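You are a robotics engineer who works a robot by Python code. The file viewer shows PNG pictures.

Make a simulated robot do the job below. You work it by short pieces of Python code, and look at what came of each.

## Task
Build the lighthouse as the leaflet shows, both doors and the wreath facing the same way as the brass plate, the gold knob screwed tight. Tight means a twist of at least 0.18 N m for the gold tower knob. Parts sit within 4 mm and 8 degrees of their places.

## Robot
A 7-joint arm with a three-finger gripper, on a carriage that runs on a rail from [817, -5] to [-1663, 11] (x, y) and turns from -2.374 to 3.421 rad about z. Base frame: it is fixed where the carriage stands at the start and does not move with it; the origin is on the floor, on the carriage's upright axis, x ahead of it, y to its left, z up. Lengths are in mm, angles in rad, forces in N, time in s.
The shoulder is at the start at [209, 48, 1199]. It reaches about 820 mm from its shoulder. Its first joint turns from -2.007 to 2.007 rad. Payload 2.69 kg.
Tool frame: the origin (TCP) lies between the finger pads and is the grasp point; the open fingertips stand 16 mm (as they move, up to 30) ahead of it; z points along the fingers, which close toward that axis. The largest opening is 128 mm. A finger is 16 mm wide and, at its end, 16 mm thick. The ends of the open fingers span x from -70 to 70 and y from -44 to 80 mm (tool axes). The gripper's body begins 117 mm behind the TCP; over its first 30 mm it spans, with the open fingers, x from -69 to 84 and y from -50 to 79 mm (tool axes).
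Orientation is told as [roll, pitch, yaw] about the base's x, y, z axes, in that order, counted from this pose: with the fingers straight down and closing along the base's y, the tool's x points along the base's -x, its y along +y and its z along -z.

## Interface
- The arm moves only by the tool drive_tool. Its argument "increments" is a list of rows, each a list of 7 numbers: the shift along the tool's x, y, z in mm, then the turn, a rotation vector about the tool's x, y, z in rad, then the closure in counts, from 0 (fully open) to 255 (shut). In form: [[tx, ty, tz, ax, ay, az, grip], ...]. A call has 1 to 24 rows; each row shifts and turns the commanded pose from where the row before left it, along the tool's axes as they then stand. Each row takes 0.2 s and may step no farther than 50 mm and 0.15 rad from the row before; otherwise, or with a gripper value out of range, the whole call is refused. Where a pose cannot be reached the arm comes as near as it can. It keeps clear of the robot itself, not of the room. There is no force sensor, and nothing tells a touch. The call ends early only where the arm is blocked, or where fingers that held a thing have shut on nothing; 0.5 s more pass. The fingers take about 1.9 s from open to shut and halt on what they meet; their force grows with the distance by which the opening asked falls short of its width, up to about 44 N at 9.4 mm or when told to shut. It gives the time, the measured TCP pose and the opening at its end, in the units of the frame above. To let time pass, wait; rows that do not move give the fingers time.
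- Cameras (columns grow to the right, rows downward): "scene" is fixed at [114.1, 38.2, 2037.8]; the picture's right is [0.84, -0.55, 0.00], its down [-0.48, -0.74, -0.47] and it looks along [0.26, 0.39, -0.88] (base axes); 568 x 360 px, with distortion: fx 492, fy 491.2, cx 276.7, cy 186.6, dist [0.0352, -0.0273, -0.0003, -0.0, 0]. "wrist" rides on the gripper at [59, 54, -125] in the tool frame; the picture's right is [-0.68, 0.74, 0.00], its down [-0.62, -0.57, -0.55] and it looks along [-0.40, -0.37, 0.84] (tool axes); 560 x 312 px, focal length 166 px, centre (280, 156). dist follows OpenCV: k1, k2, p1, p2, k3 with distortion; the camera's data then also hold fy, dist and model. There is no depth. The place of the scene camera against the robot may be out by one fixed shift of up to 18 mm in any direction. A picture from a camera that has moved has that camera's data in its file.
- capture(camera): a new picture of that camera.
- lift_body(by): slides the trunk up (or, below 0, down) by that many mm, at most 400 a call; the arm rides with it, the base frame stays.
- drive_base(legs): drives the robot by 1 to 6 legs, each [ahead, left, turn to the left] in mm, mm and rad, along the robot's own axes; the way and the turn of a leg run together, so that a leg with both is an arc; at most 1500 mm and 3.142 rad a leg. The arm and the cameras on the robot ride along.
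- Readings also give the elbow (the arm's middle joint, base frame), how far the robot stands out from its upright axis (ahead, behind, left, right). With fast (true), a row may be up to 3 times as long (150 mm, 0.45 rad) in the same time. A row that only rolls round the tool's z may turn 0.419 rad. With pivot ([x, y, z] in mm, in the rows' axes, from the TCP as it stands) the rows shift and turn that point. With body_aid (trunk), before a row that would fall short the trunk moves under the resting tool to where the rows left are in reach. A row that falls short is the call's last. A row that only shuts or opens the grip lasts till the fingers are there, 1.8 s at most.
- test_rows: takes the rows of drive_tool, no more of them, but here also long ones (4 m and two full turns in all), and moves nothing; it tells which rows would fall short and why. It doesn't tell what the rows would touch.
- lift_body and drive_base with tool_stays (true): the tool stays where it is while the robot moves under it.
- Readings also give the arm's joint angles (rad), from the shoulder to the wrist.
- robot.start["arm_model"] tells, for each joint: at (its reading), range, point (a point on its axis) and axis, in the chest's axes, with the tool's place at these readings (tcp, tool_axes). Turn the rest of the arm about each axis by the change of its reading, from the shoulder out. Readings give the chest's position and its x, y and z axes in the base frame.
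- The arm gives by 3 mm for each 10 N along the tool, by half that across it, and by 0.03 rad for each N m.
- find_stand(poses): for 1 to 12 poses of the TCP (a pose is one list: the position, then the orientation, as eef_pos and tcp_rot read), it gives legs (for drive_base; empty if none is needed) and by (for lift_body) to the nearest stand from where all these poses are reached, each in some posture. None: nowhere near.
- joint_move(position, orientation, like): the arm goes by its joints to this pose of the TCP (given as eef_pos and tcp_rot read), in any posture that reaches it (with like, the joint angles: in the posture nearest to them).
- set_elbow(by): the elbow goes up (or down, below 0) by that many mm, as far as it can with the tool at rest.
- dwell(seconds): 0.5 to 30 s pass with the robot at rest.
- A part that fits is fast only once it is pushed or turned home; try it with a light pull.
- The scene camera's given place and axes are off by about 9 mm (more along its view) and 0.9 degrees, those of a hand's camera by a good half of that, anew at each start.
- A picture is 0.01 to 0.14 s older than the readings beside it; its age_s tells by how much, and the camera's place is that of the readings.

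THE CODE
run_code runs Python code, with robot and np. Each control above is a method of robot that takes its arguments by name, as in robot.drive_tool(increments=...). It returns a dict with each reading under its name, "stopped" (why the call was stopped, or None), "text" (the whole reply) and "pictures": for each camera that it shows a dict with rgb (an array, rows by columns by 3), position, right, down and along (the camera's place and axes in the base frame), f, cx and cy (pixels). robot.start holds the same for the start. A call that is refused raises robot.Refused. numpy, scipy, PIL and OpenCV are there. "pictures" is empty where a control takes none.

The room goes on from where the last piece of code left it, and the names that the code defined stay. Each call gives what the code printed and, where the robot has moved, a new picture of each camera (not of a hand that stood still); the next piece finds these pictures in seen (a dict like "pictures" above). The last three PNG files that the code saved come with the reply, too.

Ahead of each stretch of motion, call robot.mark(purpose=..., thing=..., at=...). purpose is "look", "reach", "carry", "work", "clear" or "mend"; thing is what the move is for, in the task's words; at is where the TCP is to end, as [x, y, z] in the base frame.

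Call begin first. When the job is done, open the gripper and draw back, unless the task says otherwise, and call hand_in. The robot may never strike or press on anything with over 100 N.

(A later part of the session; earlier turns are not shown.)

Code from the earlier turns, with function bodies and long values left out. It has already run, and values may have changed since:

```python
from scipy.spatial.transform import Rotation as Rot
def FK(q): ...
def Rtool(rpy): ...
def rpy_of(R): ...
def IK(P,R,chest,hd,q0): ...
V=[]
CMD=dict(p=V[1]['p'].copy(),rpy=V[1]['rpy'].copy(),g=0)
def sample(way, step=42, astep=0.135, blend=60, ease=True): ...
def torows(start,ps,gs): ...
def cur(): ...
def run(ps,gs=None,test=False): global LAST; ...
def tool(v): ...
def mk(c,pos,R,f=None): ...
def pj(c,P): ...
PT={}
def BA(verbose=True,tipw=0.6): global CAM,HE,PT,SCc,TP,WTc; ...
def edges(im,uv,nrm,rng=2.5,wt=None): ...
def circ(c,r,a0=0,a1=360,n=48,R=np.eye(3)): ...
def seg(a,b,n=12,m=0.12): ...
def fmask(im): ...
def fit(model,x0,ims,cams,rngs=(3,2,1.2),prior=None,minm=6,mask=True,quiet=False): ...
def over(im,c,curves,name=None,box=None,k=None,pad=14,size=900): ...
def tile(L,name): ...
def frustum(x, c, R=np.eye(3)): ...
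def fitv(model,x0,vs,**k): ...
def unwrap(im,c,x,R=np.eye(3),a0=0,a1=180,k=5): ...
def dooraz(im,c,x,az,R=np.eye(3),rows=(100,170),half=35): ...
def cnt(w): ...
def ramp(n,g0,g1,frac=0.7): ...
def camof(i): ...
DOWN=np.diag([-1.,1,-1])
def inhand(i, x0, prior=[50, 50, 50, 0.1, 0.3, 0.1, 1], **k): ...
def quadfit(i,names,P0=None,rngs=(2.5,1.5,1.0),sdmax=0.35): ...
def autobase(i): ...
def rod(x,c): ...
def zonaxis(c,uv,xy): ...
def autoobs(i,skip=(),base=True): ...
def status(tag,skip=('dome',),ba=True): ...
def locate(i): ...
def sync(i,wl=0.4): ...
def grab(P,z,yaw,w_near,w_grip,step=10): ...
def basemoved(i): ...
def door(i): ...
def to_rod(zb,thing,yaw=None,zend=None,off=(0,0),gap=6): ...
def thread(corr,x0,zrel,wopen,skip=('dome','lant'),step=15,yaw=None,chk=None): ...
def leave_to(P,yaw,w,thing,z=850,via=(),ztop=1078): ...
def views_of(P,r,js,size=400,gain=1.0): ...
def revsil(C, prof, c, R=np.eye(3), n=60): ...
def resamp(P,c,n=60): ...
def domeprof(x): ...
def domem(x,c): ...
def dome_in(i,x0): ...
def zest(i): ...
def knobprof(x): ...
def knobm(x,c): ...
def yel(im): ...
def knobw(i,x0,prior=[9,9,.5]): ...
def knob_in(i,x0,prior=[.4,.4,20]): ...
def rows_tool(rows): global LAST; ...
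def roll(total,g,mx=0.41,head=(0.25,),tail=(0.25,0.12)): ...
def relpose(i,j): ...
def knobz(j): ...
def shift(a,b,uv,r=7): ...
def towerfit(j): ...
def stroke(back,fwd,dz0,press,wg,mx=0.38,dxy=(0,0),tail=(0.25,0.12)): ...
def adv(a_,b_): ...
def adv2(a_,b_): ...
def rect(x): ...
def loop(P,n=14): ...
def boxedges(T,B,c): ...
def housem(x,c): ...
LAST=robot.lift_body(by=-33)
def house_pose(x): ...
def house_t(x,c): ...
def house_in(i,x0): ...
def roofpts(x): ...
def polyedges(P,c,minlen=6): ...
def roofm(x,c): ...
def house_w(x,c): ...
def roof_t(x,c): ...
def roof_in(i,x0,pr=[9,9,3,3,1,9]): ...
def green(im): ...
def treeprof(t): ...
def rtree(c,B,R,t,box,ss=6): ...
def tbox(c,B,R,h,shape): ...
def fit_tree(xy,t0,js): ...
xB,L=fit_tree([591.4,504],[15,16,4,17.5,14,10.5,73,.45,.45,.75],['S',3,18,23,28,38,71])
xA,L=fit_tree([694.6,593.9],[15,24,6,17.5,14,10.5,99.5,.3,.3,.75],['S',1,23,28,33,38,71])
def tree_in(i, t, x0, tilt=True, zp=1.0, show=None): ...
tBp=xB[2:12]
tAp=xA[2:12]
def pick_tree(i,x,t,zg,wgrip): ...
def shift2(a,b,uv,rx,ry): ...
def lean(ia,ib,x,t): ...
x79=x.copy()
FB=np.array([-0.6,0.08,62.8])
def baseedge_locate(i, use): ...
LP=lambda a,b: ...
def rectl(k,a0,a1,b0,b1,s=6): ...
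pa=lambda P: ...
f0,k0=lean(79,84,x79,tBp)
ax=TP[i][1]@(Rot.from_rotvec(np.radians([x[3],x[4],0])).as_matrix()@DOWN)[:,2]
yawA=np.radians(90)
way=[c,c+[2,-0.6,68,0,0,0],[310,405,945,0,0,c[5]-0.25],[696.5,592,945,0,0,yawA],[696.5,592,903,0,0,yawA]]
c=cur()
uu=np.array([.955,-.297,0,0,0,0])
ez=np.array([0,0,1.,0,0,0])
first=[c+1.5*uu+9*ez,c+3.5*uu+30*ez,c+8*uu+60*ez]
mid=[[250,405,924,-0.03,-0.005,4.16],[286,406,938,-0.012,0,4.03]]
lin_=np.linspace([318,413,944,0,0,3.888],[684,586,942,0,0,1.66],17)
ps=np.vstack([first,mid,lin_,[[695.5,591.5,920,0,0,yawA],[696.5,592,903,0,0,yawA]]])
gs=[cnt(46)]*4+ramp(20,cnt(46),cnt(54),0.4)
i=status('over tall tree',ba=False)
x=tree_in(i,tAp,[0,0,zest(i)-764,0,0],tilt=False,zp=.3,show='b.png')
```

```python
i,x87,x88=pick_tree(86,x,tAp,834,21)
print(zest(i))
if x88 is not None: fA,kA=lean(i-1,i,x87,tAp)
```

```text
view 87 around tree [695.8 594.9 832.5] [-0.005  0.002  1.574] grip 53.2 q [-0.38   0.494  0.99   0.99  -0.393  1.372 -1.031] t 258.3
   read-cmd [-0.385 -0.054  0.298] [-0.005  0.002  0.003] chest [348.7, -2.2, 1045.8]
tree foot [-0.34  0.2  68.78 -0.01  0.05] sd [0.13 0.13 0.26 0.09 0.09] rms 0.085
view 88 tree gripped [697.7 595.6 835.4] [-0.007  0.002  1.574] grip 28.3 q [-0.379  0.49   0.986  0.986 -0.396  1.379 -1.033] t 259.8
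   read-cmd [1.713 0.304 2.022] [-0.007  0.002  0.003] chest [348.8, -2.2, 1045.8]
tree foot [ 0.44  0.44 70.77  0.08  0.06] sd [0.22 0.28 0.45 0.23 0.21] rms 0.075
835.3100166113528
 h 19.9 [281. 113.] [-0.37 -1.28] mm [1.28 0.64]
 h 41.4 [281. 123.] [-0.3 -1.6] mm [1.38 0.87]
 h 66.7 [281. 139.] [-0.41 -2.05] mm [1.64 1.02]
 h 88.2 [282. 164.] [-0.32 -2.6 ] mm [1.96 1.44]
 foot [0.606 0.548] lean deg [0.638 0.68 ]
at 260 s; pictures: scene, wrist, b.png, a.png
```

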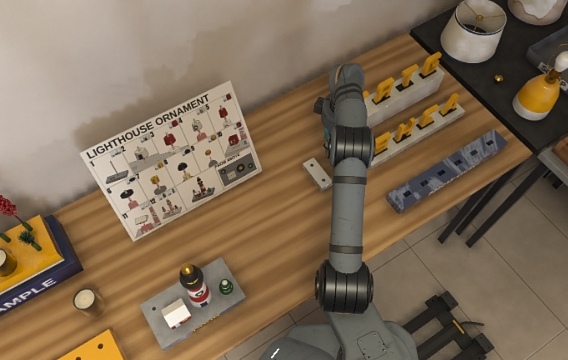

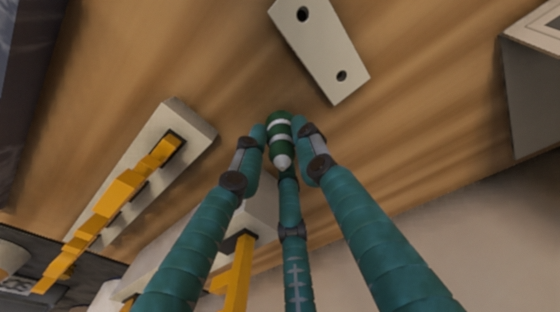

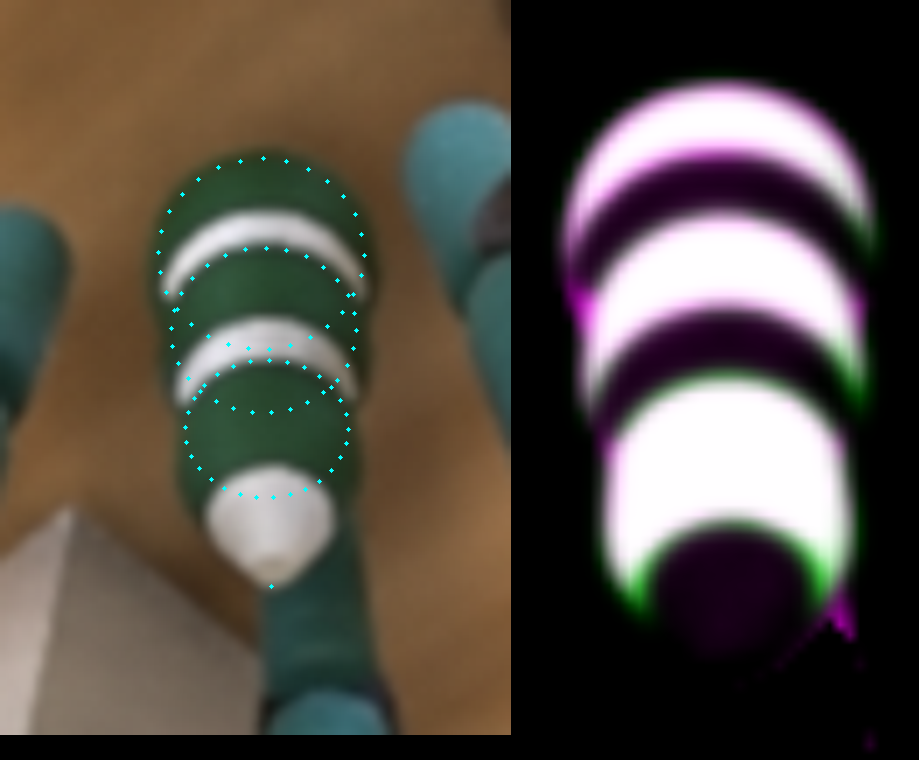

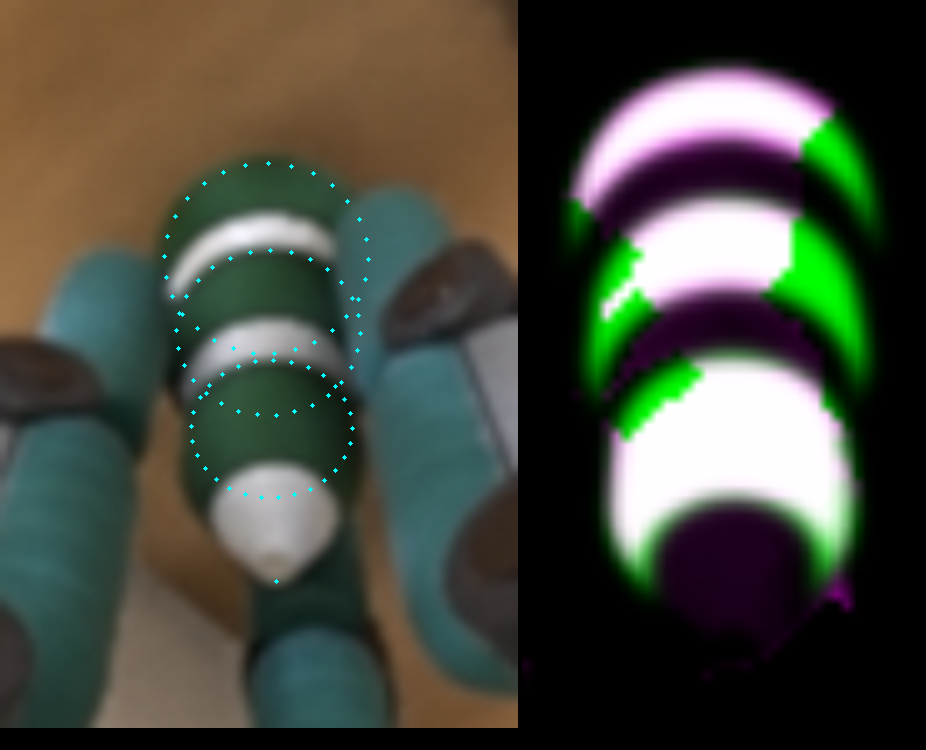

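```python
d=relpose(87,88)
p0,R0_=TP[87];Fw=p0+R0_@x87[:3];R1=Rot.from_rotvec(d[3:]/1000).as_matrix()@R0_
print('foot if unmoved',(Fw-p0-d[:3])@R1, 'tree_in',x88)
for k in (67,69,74,77): print(k,V[k]['cmd'],V[k]['q'],V[k]['r']['chest position'],TP[k][0]-V[k]['cmd'][:3],rpy_of(TP[k][1])-V[k]['cmd'][3:])
print(V[88]['r'].keys())
chest=np.array(V[88]['r']['chest position']);hd=1.0417;Rcz=Rot.from_euler('z',hd).as_matrix()
HL=PT['hL'].copy();yawL=np.radians(45)
c=cur()
way=[c,c+[0,0,70,0,0,0],[300,500,1120,0,0,1.05],[HL[0],HL[1]+8,1120,0,0,yawL],[HL[0],HL[1],960,0,0,yawL]]
ps=sample(way,step=46,blend=[35,80,60]);print(len(ps));run(ps,test=True)
q=V[88]['q'].copy()
for p in list(ps[::2])+[np.r_[HL[:2],848,0,0,yawL]]:
    q,e=IK(p[:3],Rtool(p[3:]),chest,hd,q);J=FK(q)[2]
    print(p.round(1),q.round(2),round(e,1))
print([ (chest+Rcz@np.array(j)).round(0) for j in J])
```

```text
relpose mm,mrad [ 0.04  0.92  1.78  0.58 -0.12  0.72] n 73 mad 0.224 => twist Nm -0.024 dq [ 0.001 -0.004 -0.004 -0.004 -0.003  0.007 -0.002]
foot if unmoved [ 0.62   0.252 70.56 ] tree_in [ 0.437  0.443 70.768  0.082  0.063]
67 [ 64.499 413.405 856.      0.      0.      1.564] [-1.583  0.494  0.454  1.963 -0.225  0.843  0.344] [349.9, -1.8, 1045.1] [0.064 0.879 0.359] [-0.003 -0.001  0.004]
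69 [ 64.499 413.505 833.5     0.      0.      1.558] [-1.592  0.504  0.499  1.988 -0.206  0.763  0.38 ] [350.3, -3.0, 1044.3] [ 0.077 -1.039  4.401] [-0.003 -0.002 -0.   ]
74 [ 60.6   413.13  866.      0.      0.      1.564] [-1.707  0.649  0.473  1.89  -0.243  0.911  0.295] [349.8, -3.1, 1045.7] [-1.83   0.097 -2.177] [-0.003  0.001  0.001]
77 [ 61.9   413.03  850.5     0.      0.      1.564] [-1.709  0.658  0.501  1.913 -0.229  0.85   0.309] [349.8, -3.2, 1045.7] [-0.735 -0.592 -0.502] [-0.004 -0.002  0.001]
dict_keys(['stopped', 'clock', 'eef_pos', 'tcp_rot', 'grip_width', 'joint angles', 'elbow', "joints allow a turn about the tool's z of", 'trunk travel left (down, up)', 'robot x, y, heading', 'stands out', 'chest position', 'chest axes'])
22
22 every row is in reach
[696.  595.3 851.5   0.    0.    1.6] [-0.36  0.47  0.97  0.96 -0.41  1.44 -1.05] 0.0
[665.  587.8 920.3   0.    0.    1.5] [-0.39  0.46  0.8   1.01 -0.47  1.59 -1.03] 0.0
[587.4 569.2 962.8   0.    0.    1.4] [-0.53  0.52  0.57  1.26 -0.46  1.56 -0.84] 0.0
[ 509.7  550.5 1005.3    0.     0.     1.3] [-0.64  0.52  0.38  1.4  -0.49  1.63 -0.65] 0.0
[ 432.1  531.8 1047.8    0.     0.     1.2] [-0.74  0.46  0.25  1.42 -0.55  1.77 -0.46] 0.0
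[ 354.2  513.2 1089.9    0.     0.     1.1] [-0.83  0.37  0.17  1.35 -0.65  1.99 -0.27] 0.0
[ 269.4  497.9 1116.3    0.     0.     1. ] [-0.94  0.26  0.17  1.23 -0.75  2.16 -0.05] 0.0
[ 179.7  487.9 1120.     0.     0.     0.9] [-1.06  0.16  0.25  1.1  -0.8   2.24  0.21] 0.0
[  89.7  478.8 1119.7    0.     0.     0.8] [-1.16  0.05  0.43  0.82 -0.93  2.43  0.38] 0.0
[  37.7  470.6 1059.4    0.     0.     0.8] [-1.22  0.02  0.44  1.07 -0.66  2.    0.8 ] 0.0
[ 37.7 466.5 978.1   0.    0.    0.8] [-1.23  0.02  0.42  1.45 -0.44  1.51  1.03] 0.0
[ 37.7 465.6 848.    0.    0.    0.8] [-1.24  0.03  0.59  1.75 -0.25  0.94  1.22] 0.0
[array([379.,  50., 946.]), array([ 277.,  169., 1026.]), array([ 277.,  169., 1046.]), array([ 158.,  316., 1265.]), array([ 109.,  377., 1238.]), array([  38.,  466., 1128.]), array([  38.,  466., 1058.])]
at 260 s; pictures: scene, wrist
```

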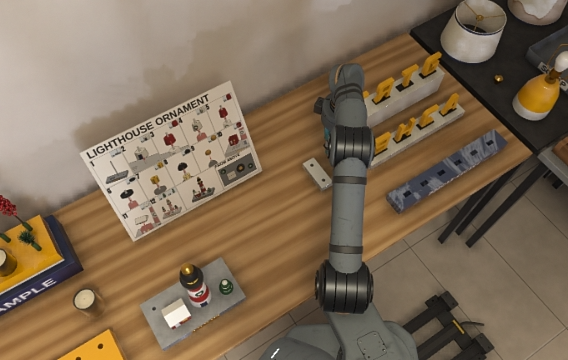

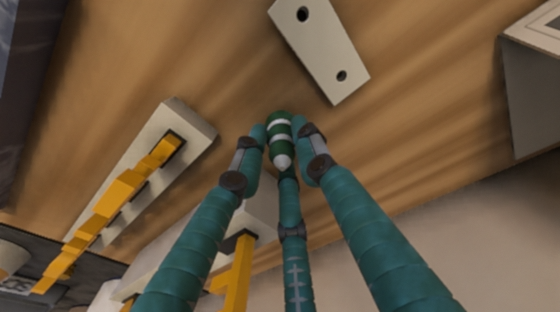

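```python
FAt=np.array([0.55,0.33,70.6]);c=cur()
tp=HL-Rtool([0,0,yawL])@FAt
way=[c,c+[0,0,65,0,0,0],[480,590,945,0,0,1.22],[55,572,950,0,0,yawL],[tp[0],tp[1],945,0,0,yawL],[tp[0],tp[1],912,0,0,yawL]]
ps=sample(way,step=46,blend=[30,80,60,25]);print(len(ps));print(ps[:,[0,1,2,5]].round(1))
rows=torows(cur(),ps,[CMD['g']]*len(ps));t_=robot.test_rows(increments=rows[:24])['text'];print(t_)
if 'every row' in t_ and len(ps)<=24:
    robot.mark(purpose='carry',thing='tall tree',at=[38,466,848])
    run(ps)
    i=status('tall tree over hole high',ba=False);print(zest(i))
    lean(88,i,FAt,tAp)
    cs=baseedge_locate(i,[('b4','b1'),('b1','b2'),('b3','b4')])
    over(V[i]['w']['rgb']*1.2,CAM[i],cs+[circ(HL,4.2,n=10)],'b.png',size=1400)
    print('foot',TP[i][0]+TP[i][1]@FAt)
```

```text
20
[[696.  595.3 851.2   1.6]
 [692.5 595.2 886.3   1.6]
 [655.3 594.3 907.1   1.5]
 [611.8 593.2 916.5   1.4]
 [568.3 592.2 925.9   1.4]
 [524.7 591.  934.6   1.3]
 [480.7 589.7 940.9   1.2]
 [436.3 588.1 944.7   1.2]
 [391.9 586.3 946.    1.1]
 [347.4 584.4 946.6   1.1]
 [303.  582.5 947.1   1. ]
 [258.5 580.6 947.6   1. ]
 [214.  578.7 948.1   0.9]
 [169.5 576.9 948.7   0.9]
 [125.1 575.  949.2   0.9]
 [ 81.5 567.5 949.4   0.8]
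 [ 51.4 536.4 948.3   0.8]
 [ 42.6 492.9 946.3   0.8]
 [ 38.3 465.8 929.8   0.8]
 [ 38.3 465.7 912.    0.8]]
every row is in reach
view 89 tall tree over hole high [ 35.1 463.4 909.9] [-0.003  0.001  0.789] grip 28.3 q [-1.616  0.545  0.545  1.538 -0.346  1.251  0.976] t 264.3
   read-cmd [-3.175 -2.34  -2.1  ] [-0.003  0.001  0.004] chest [350.6, -1.6, 1046.5]
910.1002667100961
 h 19.9 [280. 112.] [-0.19  0.27] mm [-0.08 -0.34]
 h 41.4 [280. 122.] [-0.07  0.08] mm [-0.01 -0.11]
 h 66.7 [281. 137.] [-0.15  0.02] mm [ 0.07 -0.1 ]
 h 88.2 [281. 161.] [0.35 0.48] mm [-0.52 -0.11]
 foot [0.882 0.091] lean deg [-0.476  0.098]
fit [ 1.02  0.52 -0.    0.04  0.02  0.27] sd [0.09 0.12 0.18 0.4  0.4  0.72] n 109 mad 0.1
edge-located [ 35.9   464.083 910.116] [-0.003  0.002  0.789]
b.png [195, 68, 317, 214] 9
foot [ 35.358 463.661 839.516]
at 264 s; pictures: scene, wrist, a.png, b.png
```

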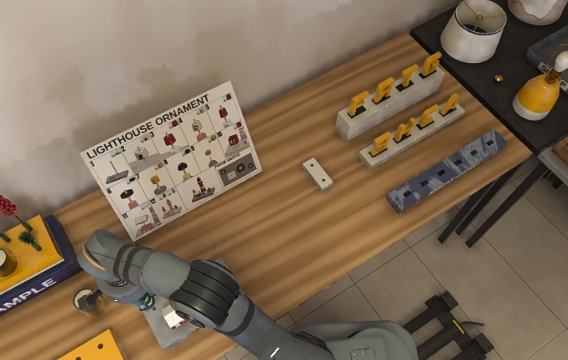

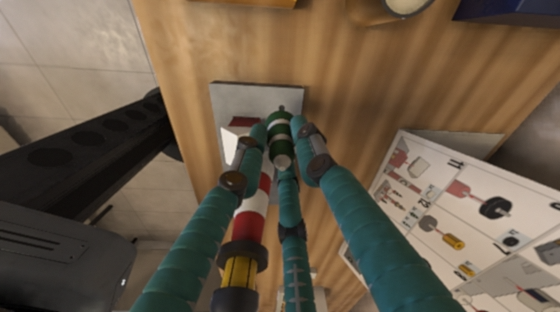

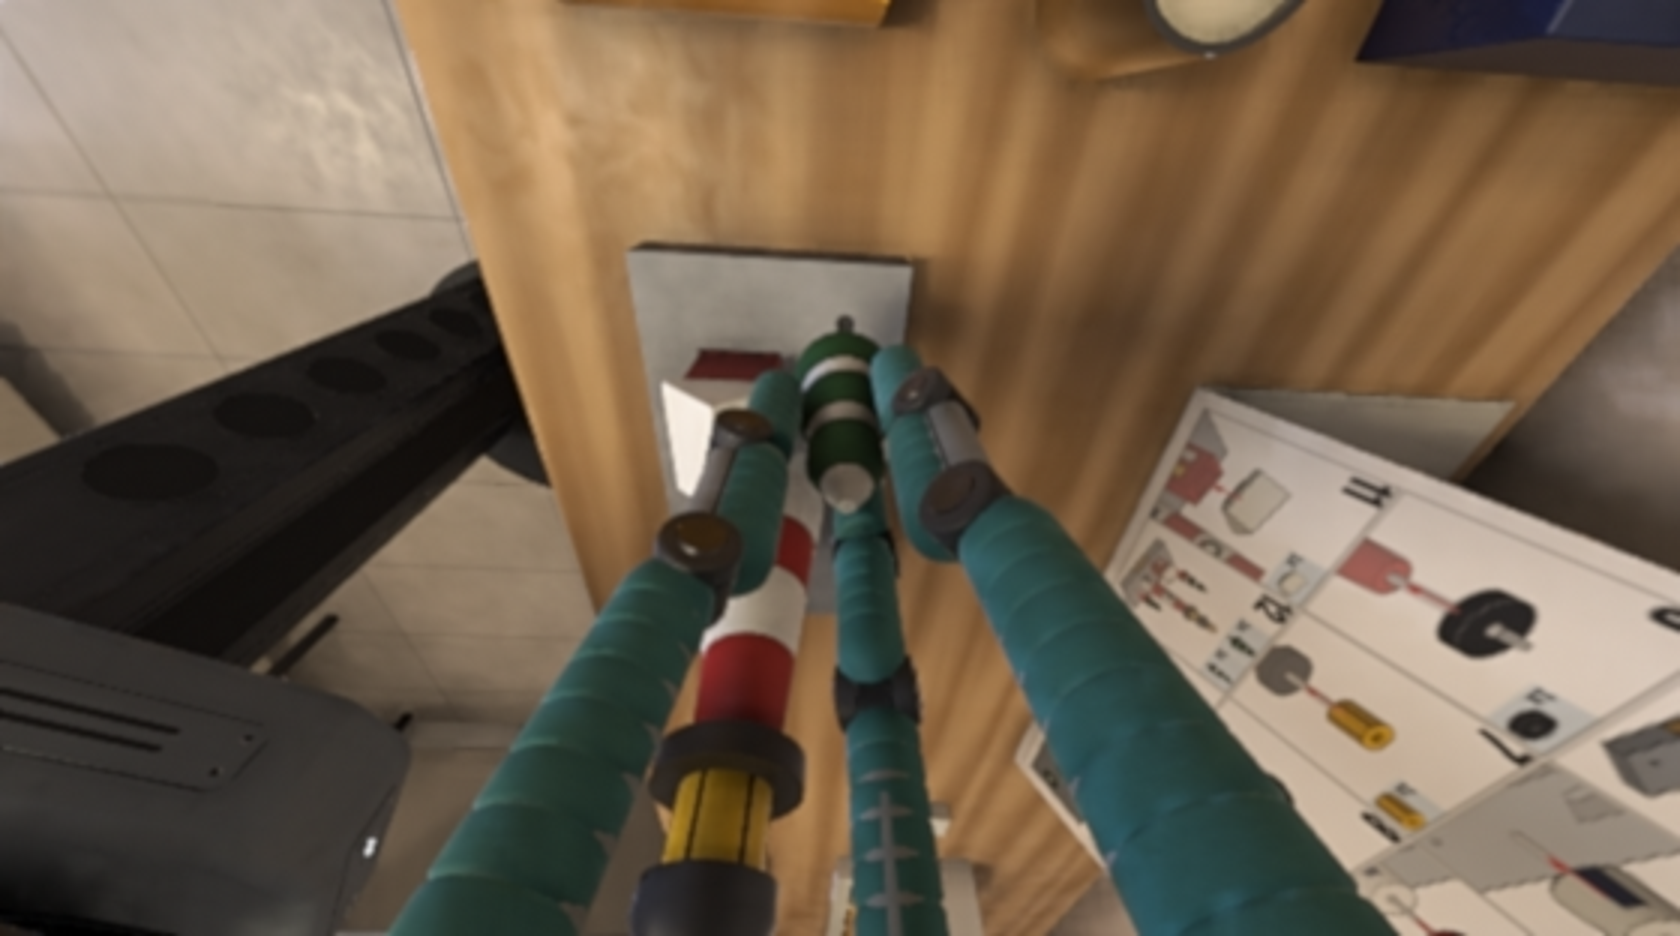

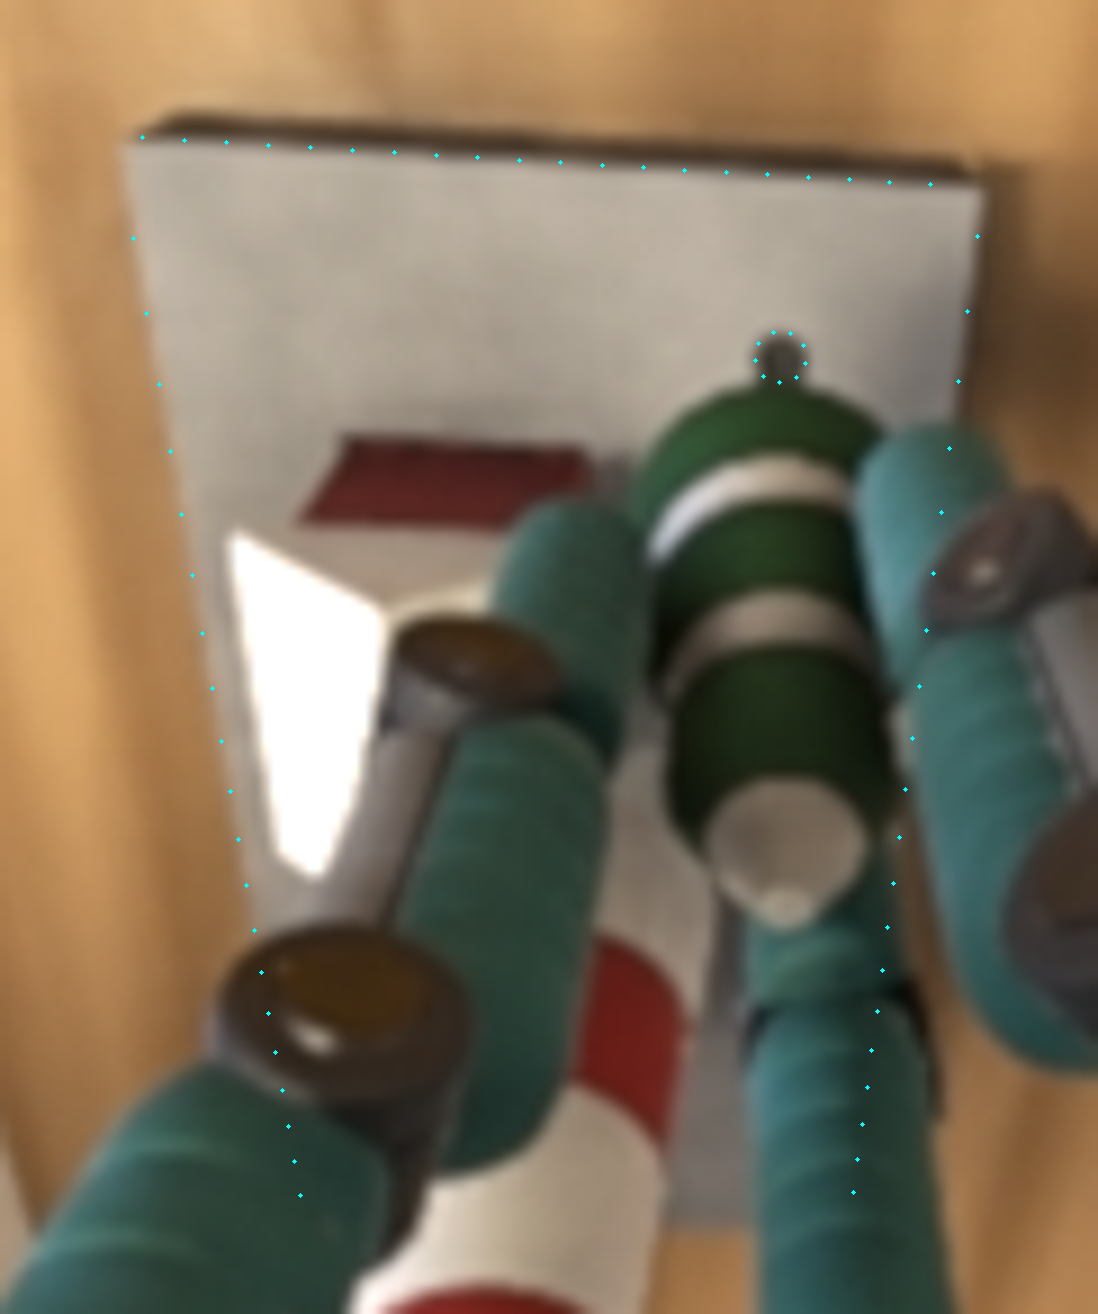

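```python
c=cur();foot=TP[89][0]+TP[89][1]@FAt;e=HL-foot
tt=c+[0.6*e[0],0.6*e[1],e[2]+5.5,0,0,0];m=tt.copy();m[2]=c[2]-18
run(sample([c,m,tt],step=12,blend=8))
i=status('tall tree over hole',ba=False);print(zest(i))
lean(88,i,FAt,tAp)
cs=baseedge_locate(i,[('b4','b1'),('b1','b2'),('b3','b4')])
over(V[i]['w']['rgb']*1.2,CAM[i],cs+[circ(HL,4.2,n=10)],'b.png',size=1000)
foot=TP[i][0]+TP[i][1]@FAt;print('foot',foot,HL-foot)
```

```text
view 90 tall tree over hole [ 39.7 465.9 864.8] [-0.003  0.001  0.789] grip 28.3 q [-1.677  0.641  0.63   1.585 -0.295  1.091  0.993] t 266.0
   read-cmd [ 0.049 -0.994 -2.392] [-0.003  0.001  0.004] chest [349.6, -3.0, 1045.9]
864.8272811579761
 h 19.9 [280. 112.] [0.37 0.14] mm [-0.37  0.18]
 h 41.4 [280. 122.] [-0.05  0.06] mm [-0.02 -0.08]
 h 66.7 [281. 137.] [-0.16  0.02] mm [ 0.08 -0.11]
 h 88.2 [281. 161.] [0.44 0.45] mm [-0.54 -0.04]
 foot [0.734 0.366] lean deg [-0.377 -0.071]
fit [-0.09 -0.5   1.64 -0.    0.04 -0.31] sd [0.09 0.14 0.31 0.4  0.41 0.75] n 88 mad 0.1
edge-located [ 39.951 466.527 866.472] [-0.004  0.002  0.79 ]
b.png [179, 72, 319, 230] 6
foot [ 39.444 466.091 795.872] [-1.791 -0.506 -6.664]
at 266 s; pictures: scene, wrist, a.png, b.png
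```

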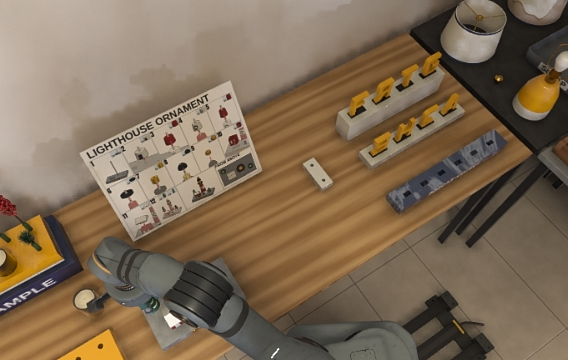

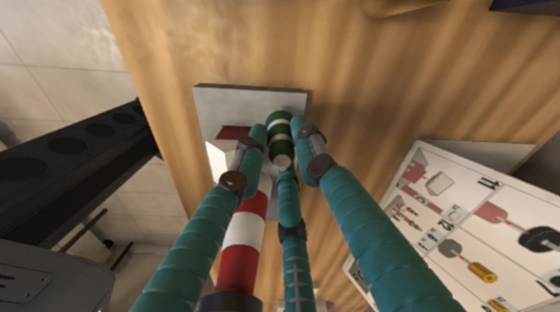

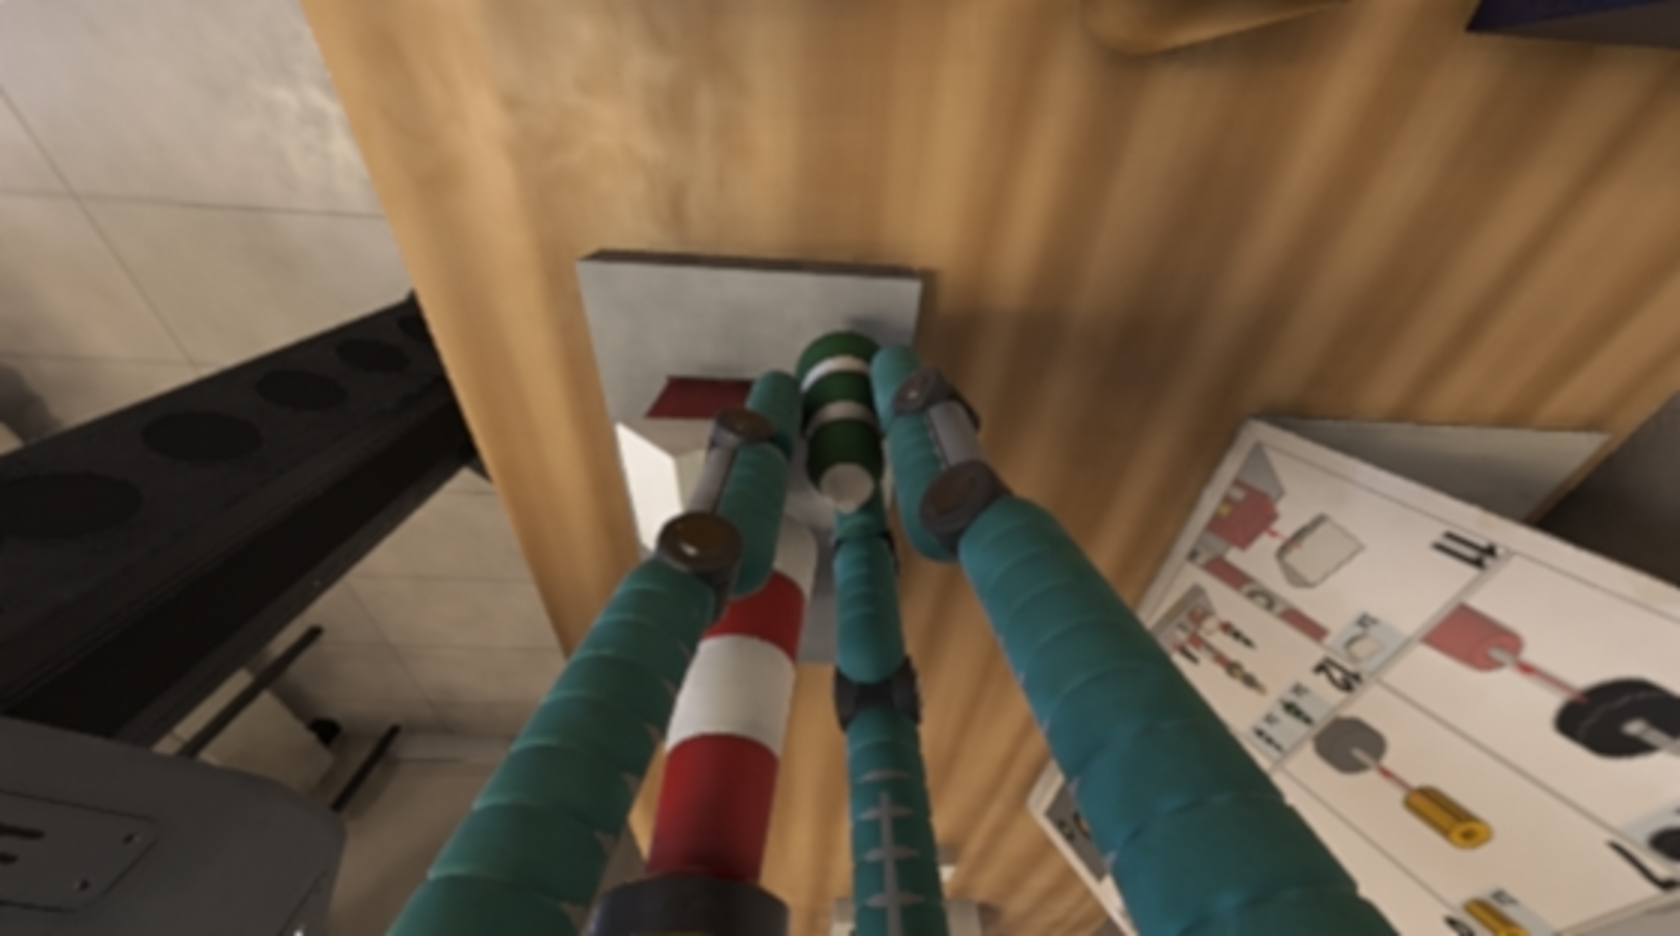

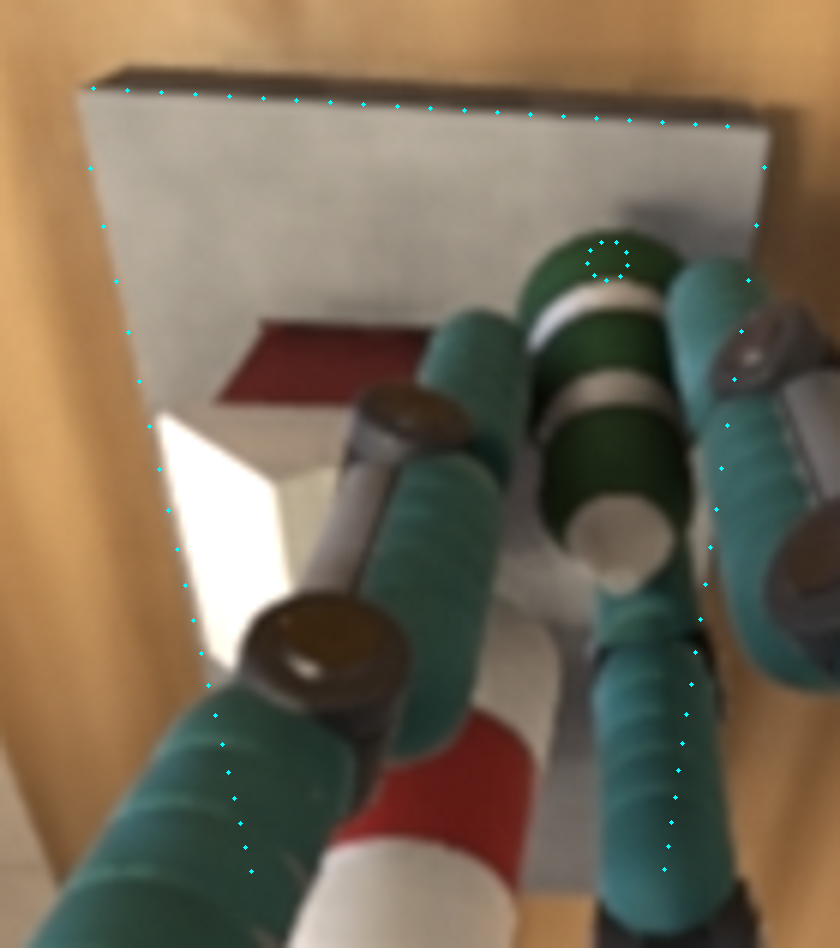

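```python
c=cur();dx,dy=-1.7,-0.4
run([c+[dx,dy,-2,0,0,0],c+[dx,dy,-4,0,0,0],c+[dx,dy,-6.5,0,0,0],c+[dx,dy,-9,0,0,0],c+[dx,dy,-11.5,0,0,0]])
i=status('tall tree entering',ba=False);print(zest(i))
lean(90,i,FAt,tAp)
cs=baseedge_locate(i,[('b4','b1'),('b1','b2'),('b3','b4')])
foot=TP[i][0]+TP[i][1]@FAt;print('foot',foot,HL-foot,cur())
```

```text
view 91 tall tree entering [ 37.9 465.5 854.7] [-0.003  0.001  0.789] grip 28.3 q [-1.684  0.644  0.651  1.593 -0.283  1.054  1.009] t 267.2
   read-cmd [-0.051 -0.994 -0.992] [-0.003  0.001  0.004] chest [349.6, -2.9, 1045.9]
854.6098714223049
 h 19.9 [280. 112.] [ 0.3  -0.14] mm [-0.1   0.33]
 h 41.4 [280. 122.] [0. 0.] mm [-0.01 -0.  ]
 h 66.7 [281. 137.] [ 0.01 -0.01] mm [0.   0.01]
 h 88.2 [281. 161.] [-0.01  0.02] mm [-0.   -0.02]
 foot [0.49  0.534] lean deg [ 0.043 -0.157]
fit [ 0.15 -0.43  1.14 -0.03 -0.04 -1.49] sd [0.1  0.12 0.26 0.4  0.4  1.08] n 105 mad 0.1
edge-located [ 38.204 465.825 855.748] [-0.004  0.002  0.787]
foot [ 37.691 465.4   785.148] [-0.039  0.185  4.06 ] [ 37.951 466.494 855.692   0.      0.      0.785]
at 267 s; pictures: scene, wrist, a.png
```

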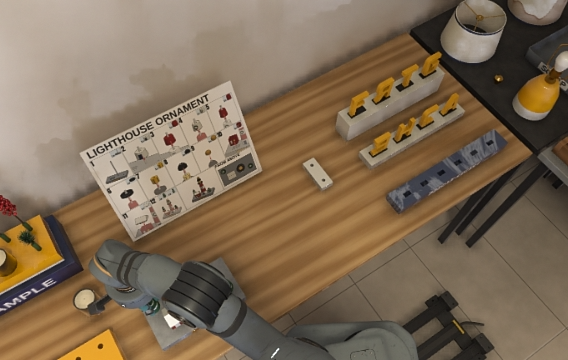

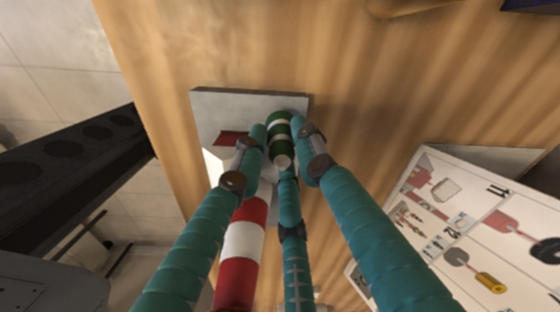

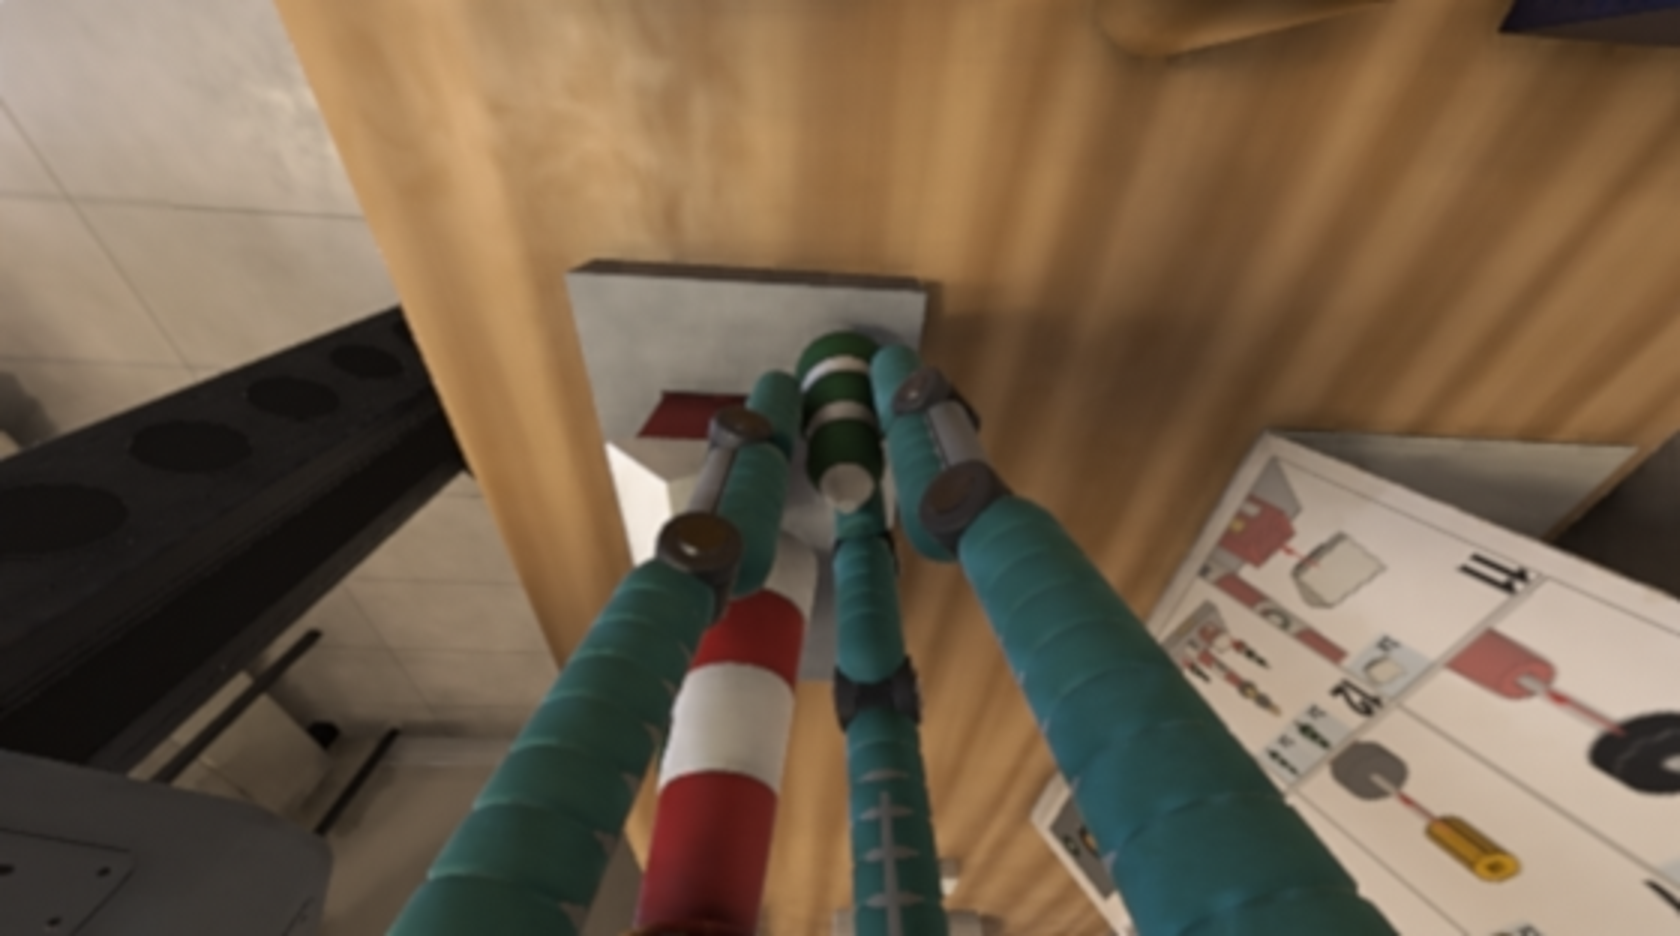

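```python
robot.mark(purpose='work',thing='tall tree',at=[38,466,848])
c=cur()
run([c+[0,0,-z_,0,0,0] for z_ in (3,6,8.5,10.5)])
i=status('tall tree home',ba=False);print(zest(i))
lean(90,i,FAt,tAp)
cs=baseedge_locate(i,[('b4','b1'),('b1','b2'),('b3','b4')])
foot=TP[i][0]+TP[i][1]@FAt;print('foot',foot,HL-foot,cur())
```

```text
view 92 tall tree home [ 37.4 466.7 849. ] [0.    0.003 0.79 ] grip 28.3 q [-1.686  0.646  0.665  1.597 -0.274  1.03   1.016] t 268.1
   read-cmd [-0.551  0.206  3.808] [0.    0.003 0.005] chest [349.4, -3.0, 1045.3]
848.6043303690844
 h 19.9 [280. 112.] [ 0.19 -0.12] mm [-0.04  0.24]
 h 41.4 [280. 122.] [-0.02  0.01] mm [ 0.   -0.02]
 h 66.7 [281. 137.] [ 0.05 -0.02] mm [-0.02  0.04]
 h 88.2 [281. 161.] [-0.01 -0.  ] mm [ 0.01 -0.01]
 foot [0.52  0.462] lean deg [ 0.023 -0.095]
fit [ 1.18 -0.68  0.44  0.01  0.1   0.11] sd [0.1  0.15 0.32 0.4  0.44 0.62] n 107 mad 0.11
edge-located [ 37.939 466.358 848.988] [-0.001  0.002  0.789]
foot [ 37.234 466.055 778.39 ] [ 0.418 -0.471 10.818] [ 37.951 466.494 845.192   0.      0.      0.785]
at 268 s; pictures: scene, wrist, a.png
```

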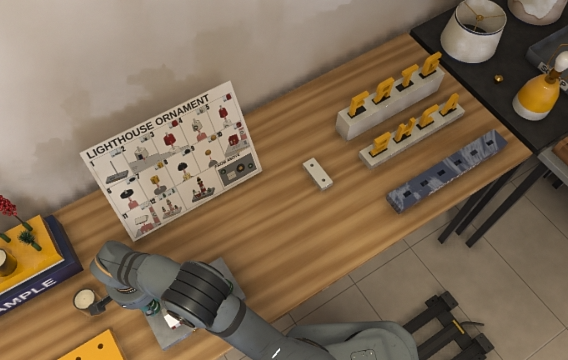

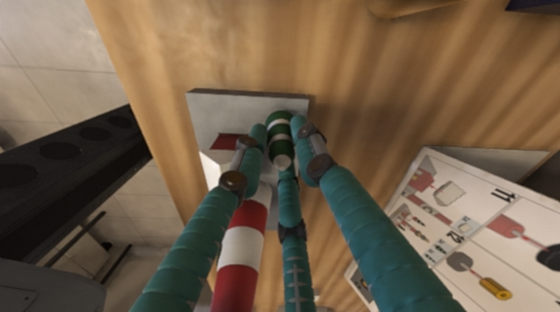

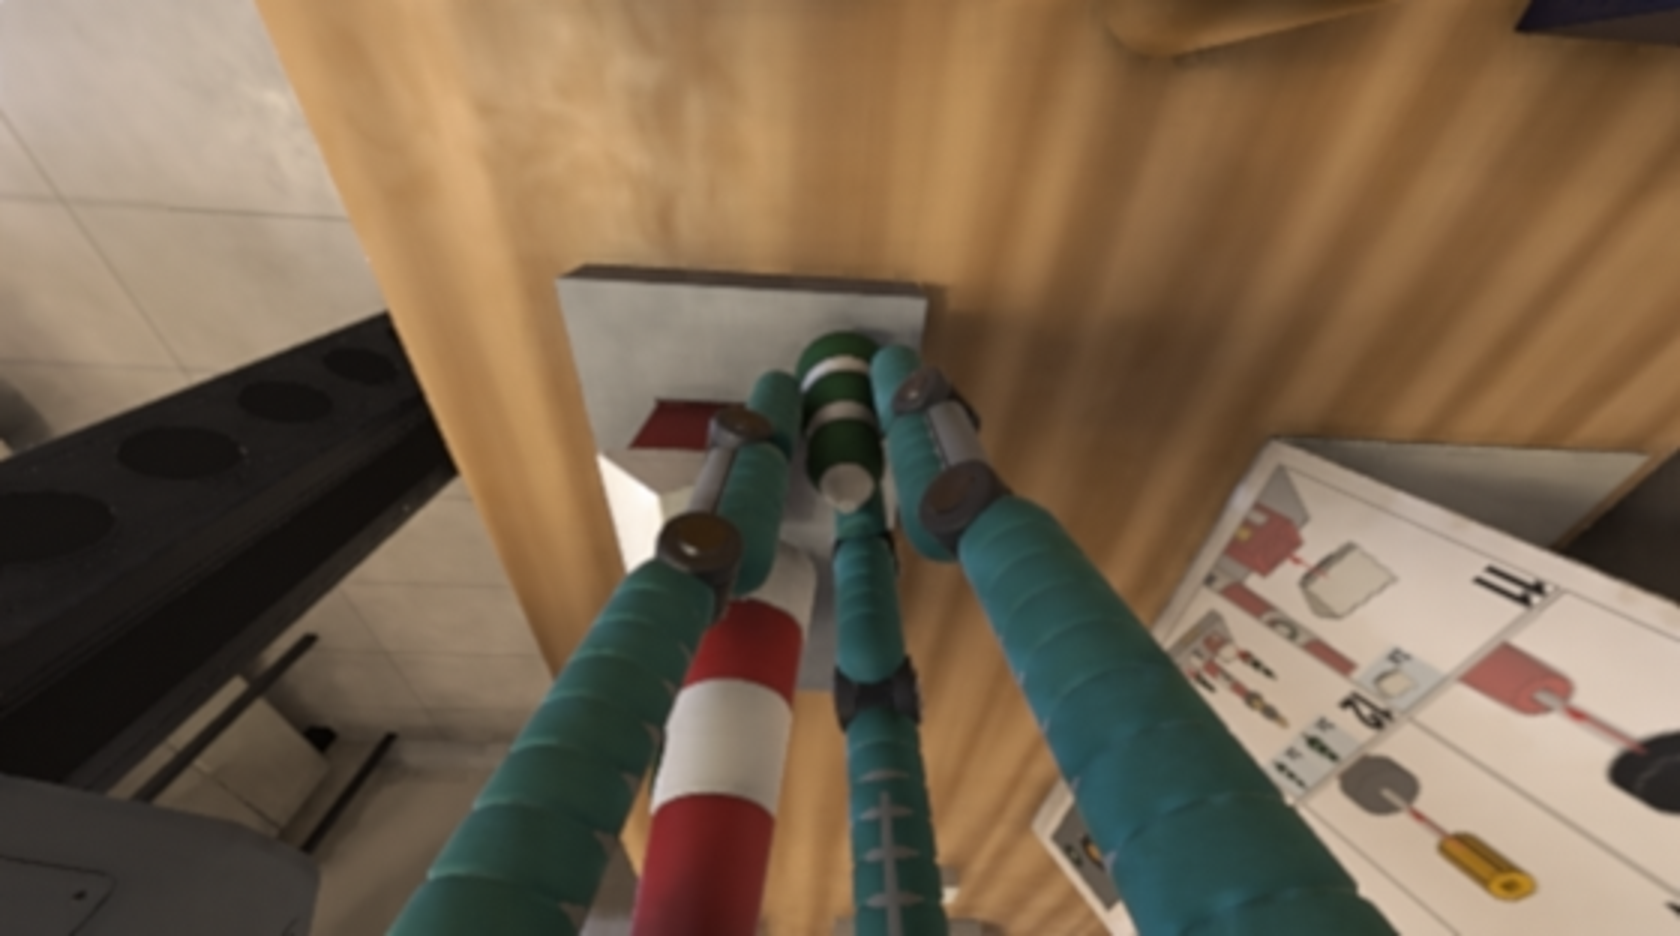

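```python
c=cur();e_=c+[0,0,3.3,0,0,0]
ps1=[e_,e_,e_];gs1=[CMD['g'],cnt(33),cnt(46)]
ps2=sample([e_,e_+[0,0,95,0,0,0],[-30,400,1060,0,0,yawL]],step=28,blend=25)
gs2=[cnt(46) if p[2]<915 else None for p in ps2];n0=sum(g is not None for g in gs2);gs2=gs2[:n0]+ramp(len(ps2)-n0,cnt(46),0,0.95)
rows=torows(cur(),np.vstack([ps1,ps2]),gs1+gs2);t_=robot.test_rows(increments=rows)['text'];print(t_,len(rows));print(np.c_[ps2[:,:3],gs2].round(0))
if 'every row' in t_:
    robot.mark(purpose='clear',thing='tall tree',at=[-30,400,1060])
    run(ps1,gs1)
    i=status('tall tree released',ba=False)
    cs=baseedge_locate(i,[('b4','b1'),('b1','b2'),('b3','b4')])
    x=tree_in(i,tAp,[*FAt,0,0],zp=1.5,show='b.png')
    ax=TP[i][1]@(Rot.from_rotvec(np.radians([x[3],x[4],0])).as_matrix()@DOWN)[:,2];print('lean',np.degrees(np.hypot(*ax[:2])),'foot',TP[i][0]+TP[i][1]@x[:3])
    if LAST['grip_width']>42 and np.hypot(*ax[:2])<0.09:
        run(ps2,gs2)
        i=status('drawn back',ba=False)
```

```text
every row is in reach 14
[[  38.  466.  859.  163.]
 [  38.  466.  880.  163.]
 [  38.  466.  905.  163.]
 [  37.  466.  931.  142.]
 [  31.  459.  955.  120.]
 [  19.  448.  976.   99.]
 [   7.  437.  996.   77.]
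 [  -4.  425. 1016.   56.]
 [ -16.  414. 1036.   34.]
 [ -25.  405. 1052.   13.]
 [ -30.  400. 1060.    0.]]
view 93 tall tree released [ 36.5 465.3 847.5] [-0.001 -0.004  0.788] grip 46.4 q [-1.691  0.649  0.661  1.606 -0.274  1.021  1.023] t 269.2
   read-cmd [-1.451 -1.194 -0.992] [-0.001 -0.004  0.003] chest [348.6, -3.1, 1045.5]
fit [ 0.88  0.25  0.53  0.04  0.04 -0.06] sd [0.09 0.1  0.24 0.4  0.41 0.61] n 109 mad 0.11
edge-located [ 36.993 465.89  848.296] [-0.    -0.002  0.788]
tree foot [-0.22 -0.43 70.24  0.29  0.53] sd [0.22 0.21 0.74 0.22 0.24] rms 0.125
lean 0.5243921764424697 foot [ 37.54  465.819 778.059]
view 94 drawn back [ -30.3  399.5 1060.2] [ 0.001 -0.003  0.787] grip 128.2 q [-1.581  0.26   0.449  1.054 -0.67   2.007  0.909] t 271.9
   read-cmd [-0.3 -0.5  0.2] [ 0.001 -0.003  0.002] chest [348.6, -3.0, 1045.5]
at 272 s; pictures: scene, wrist, b.png, a.png
```

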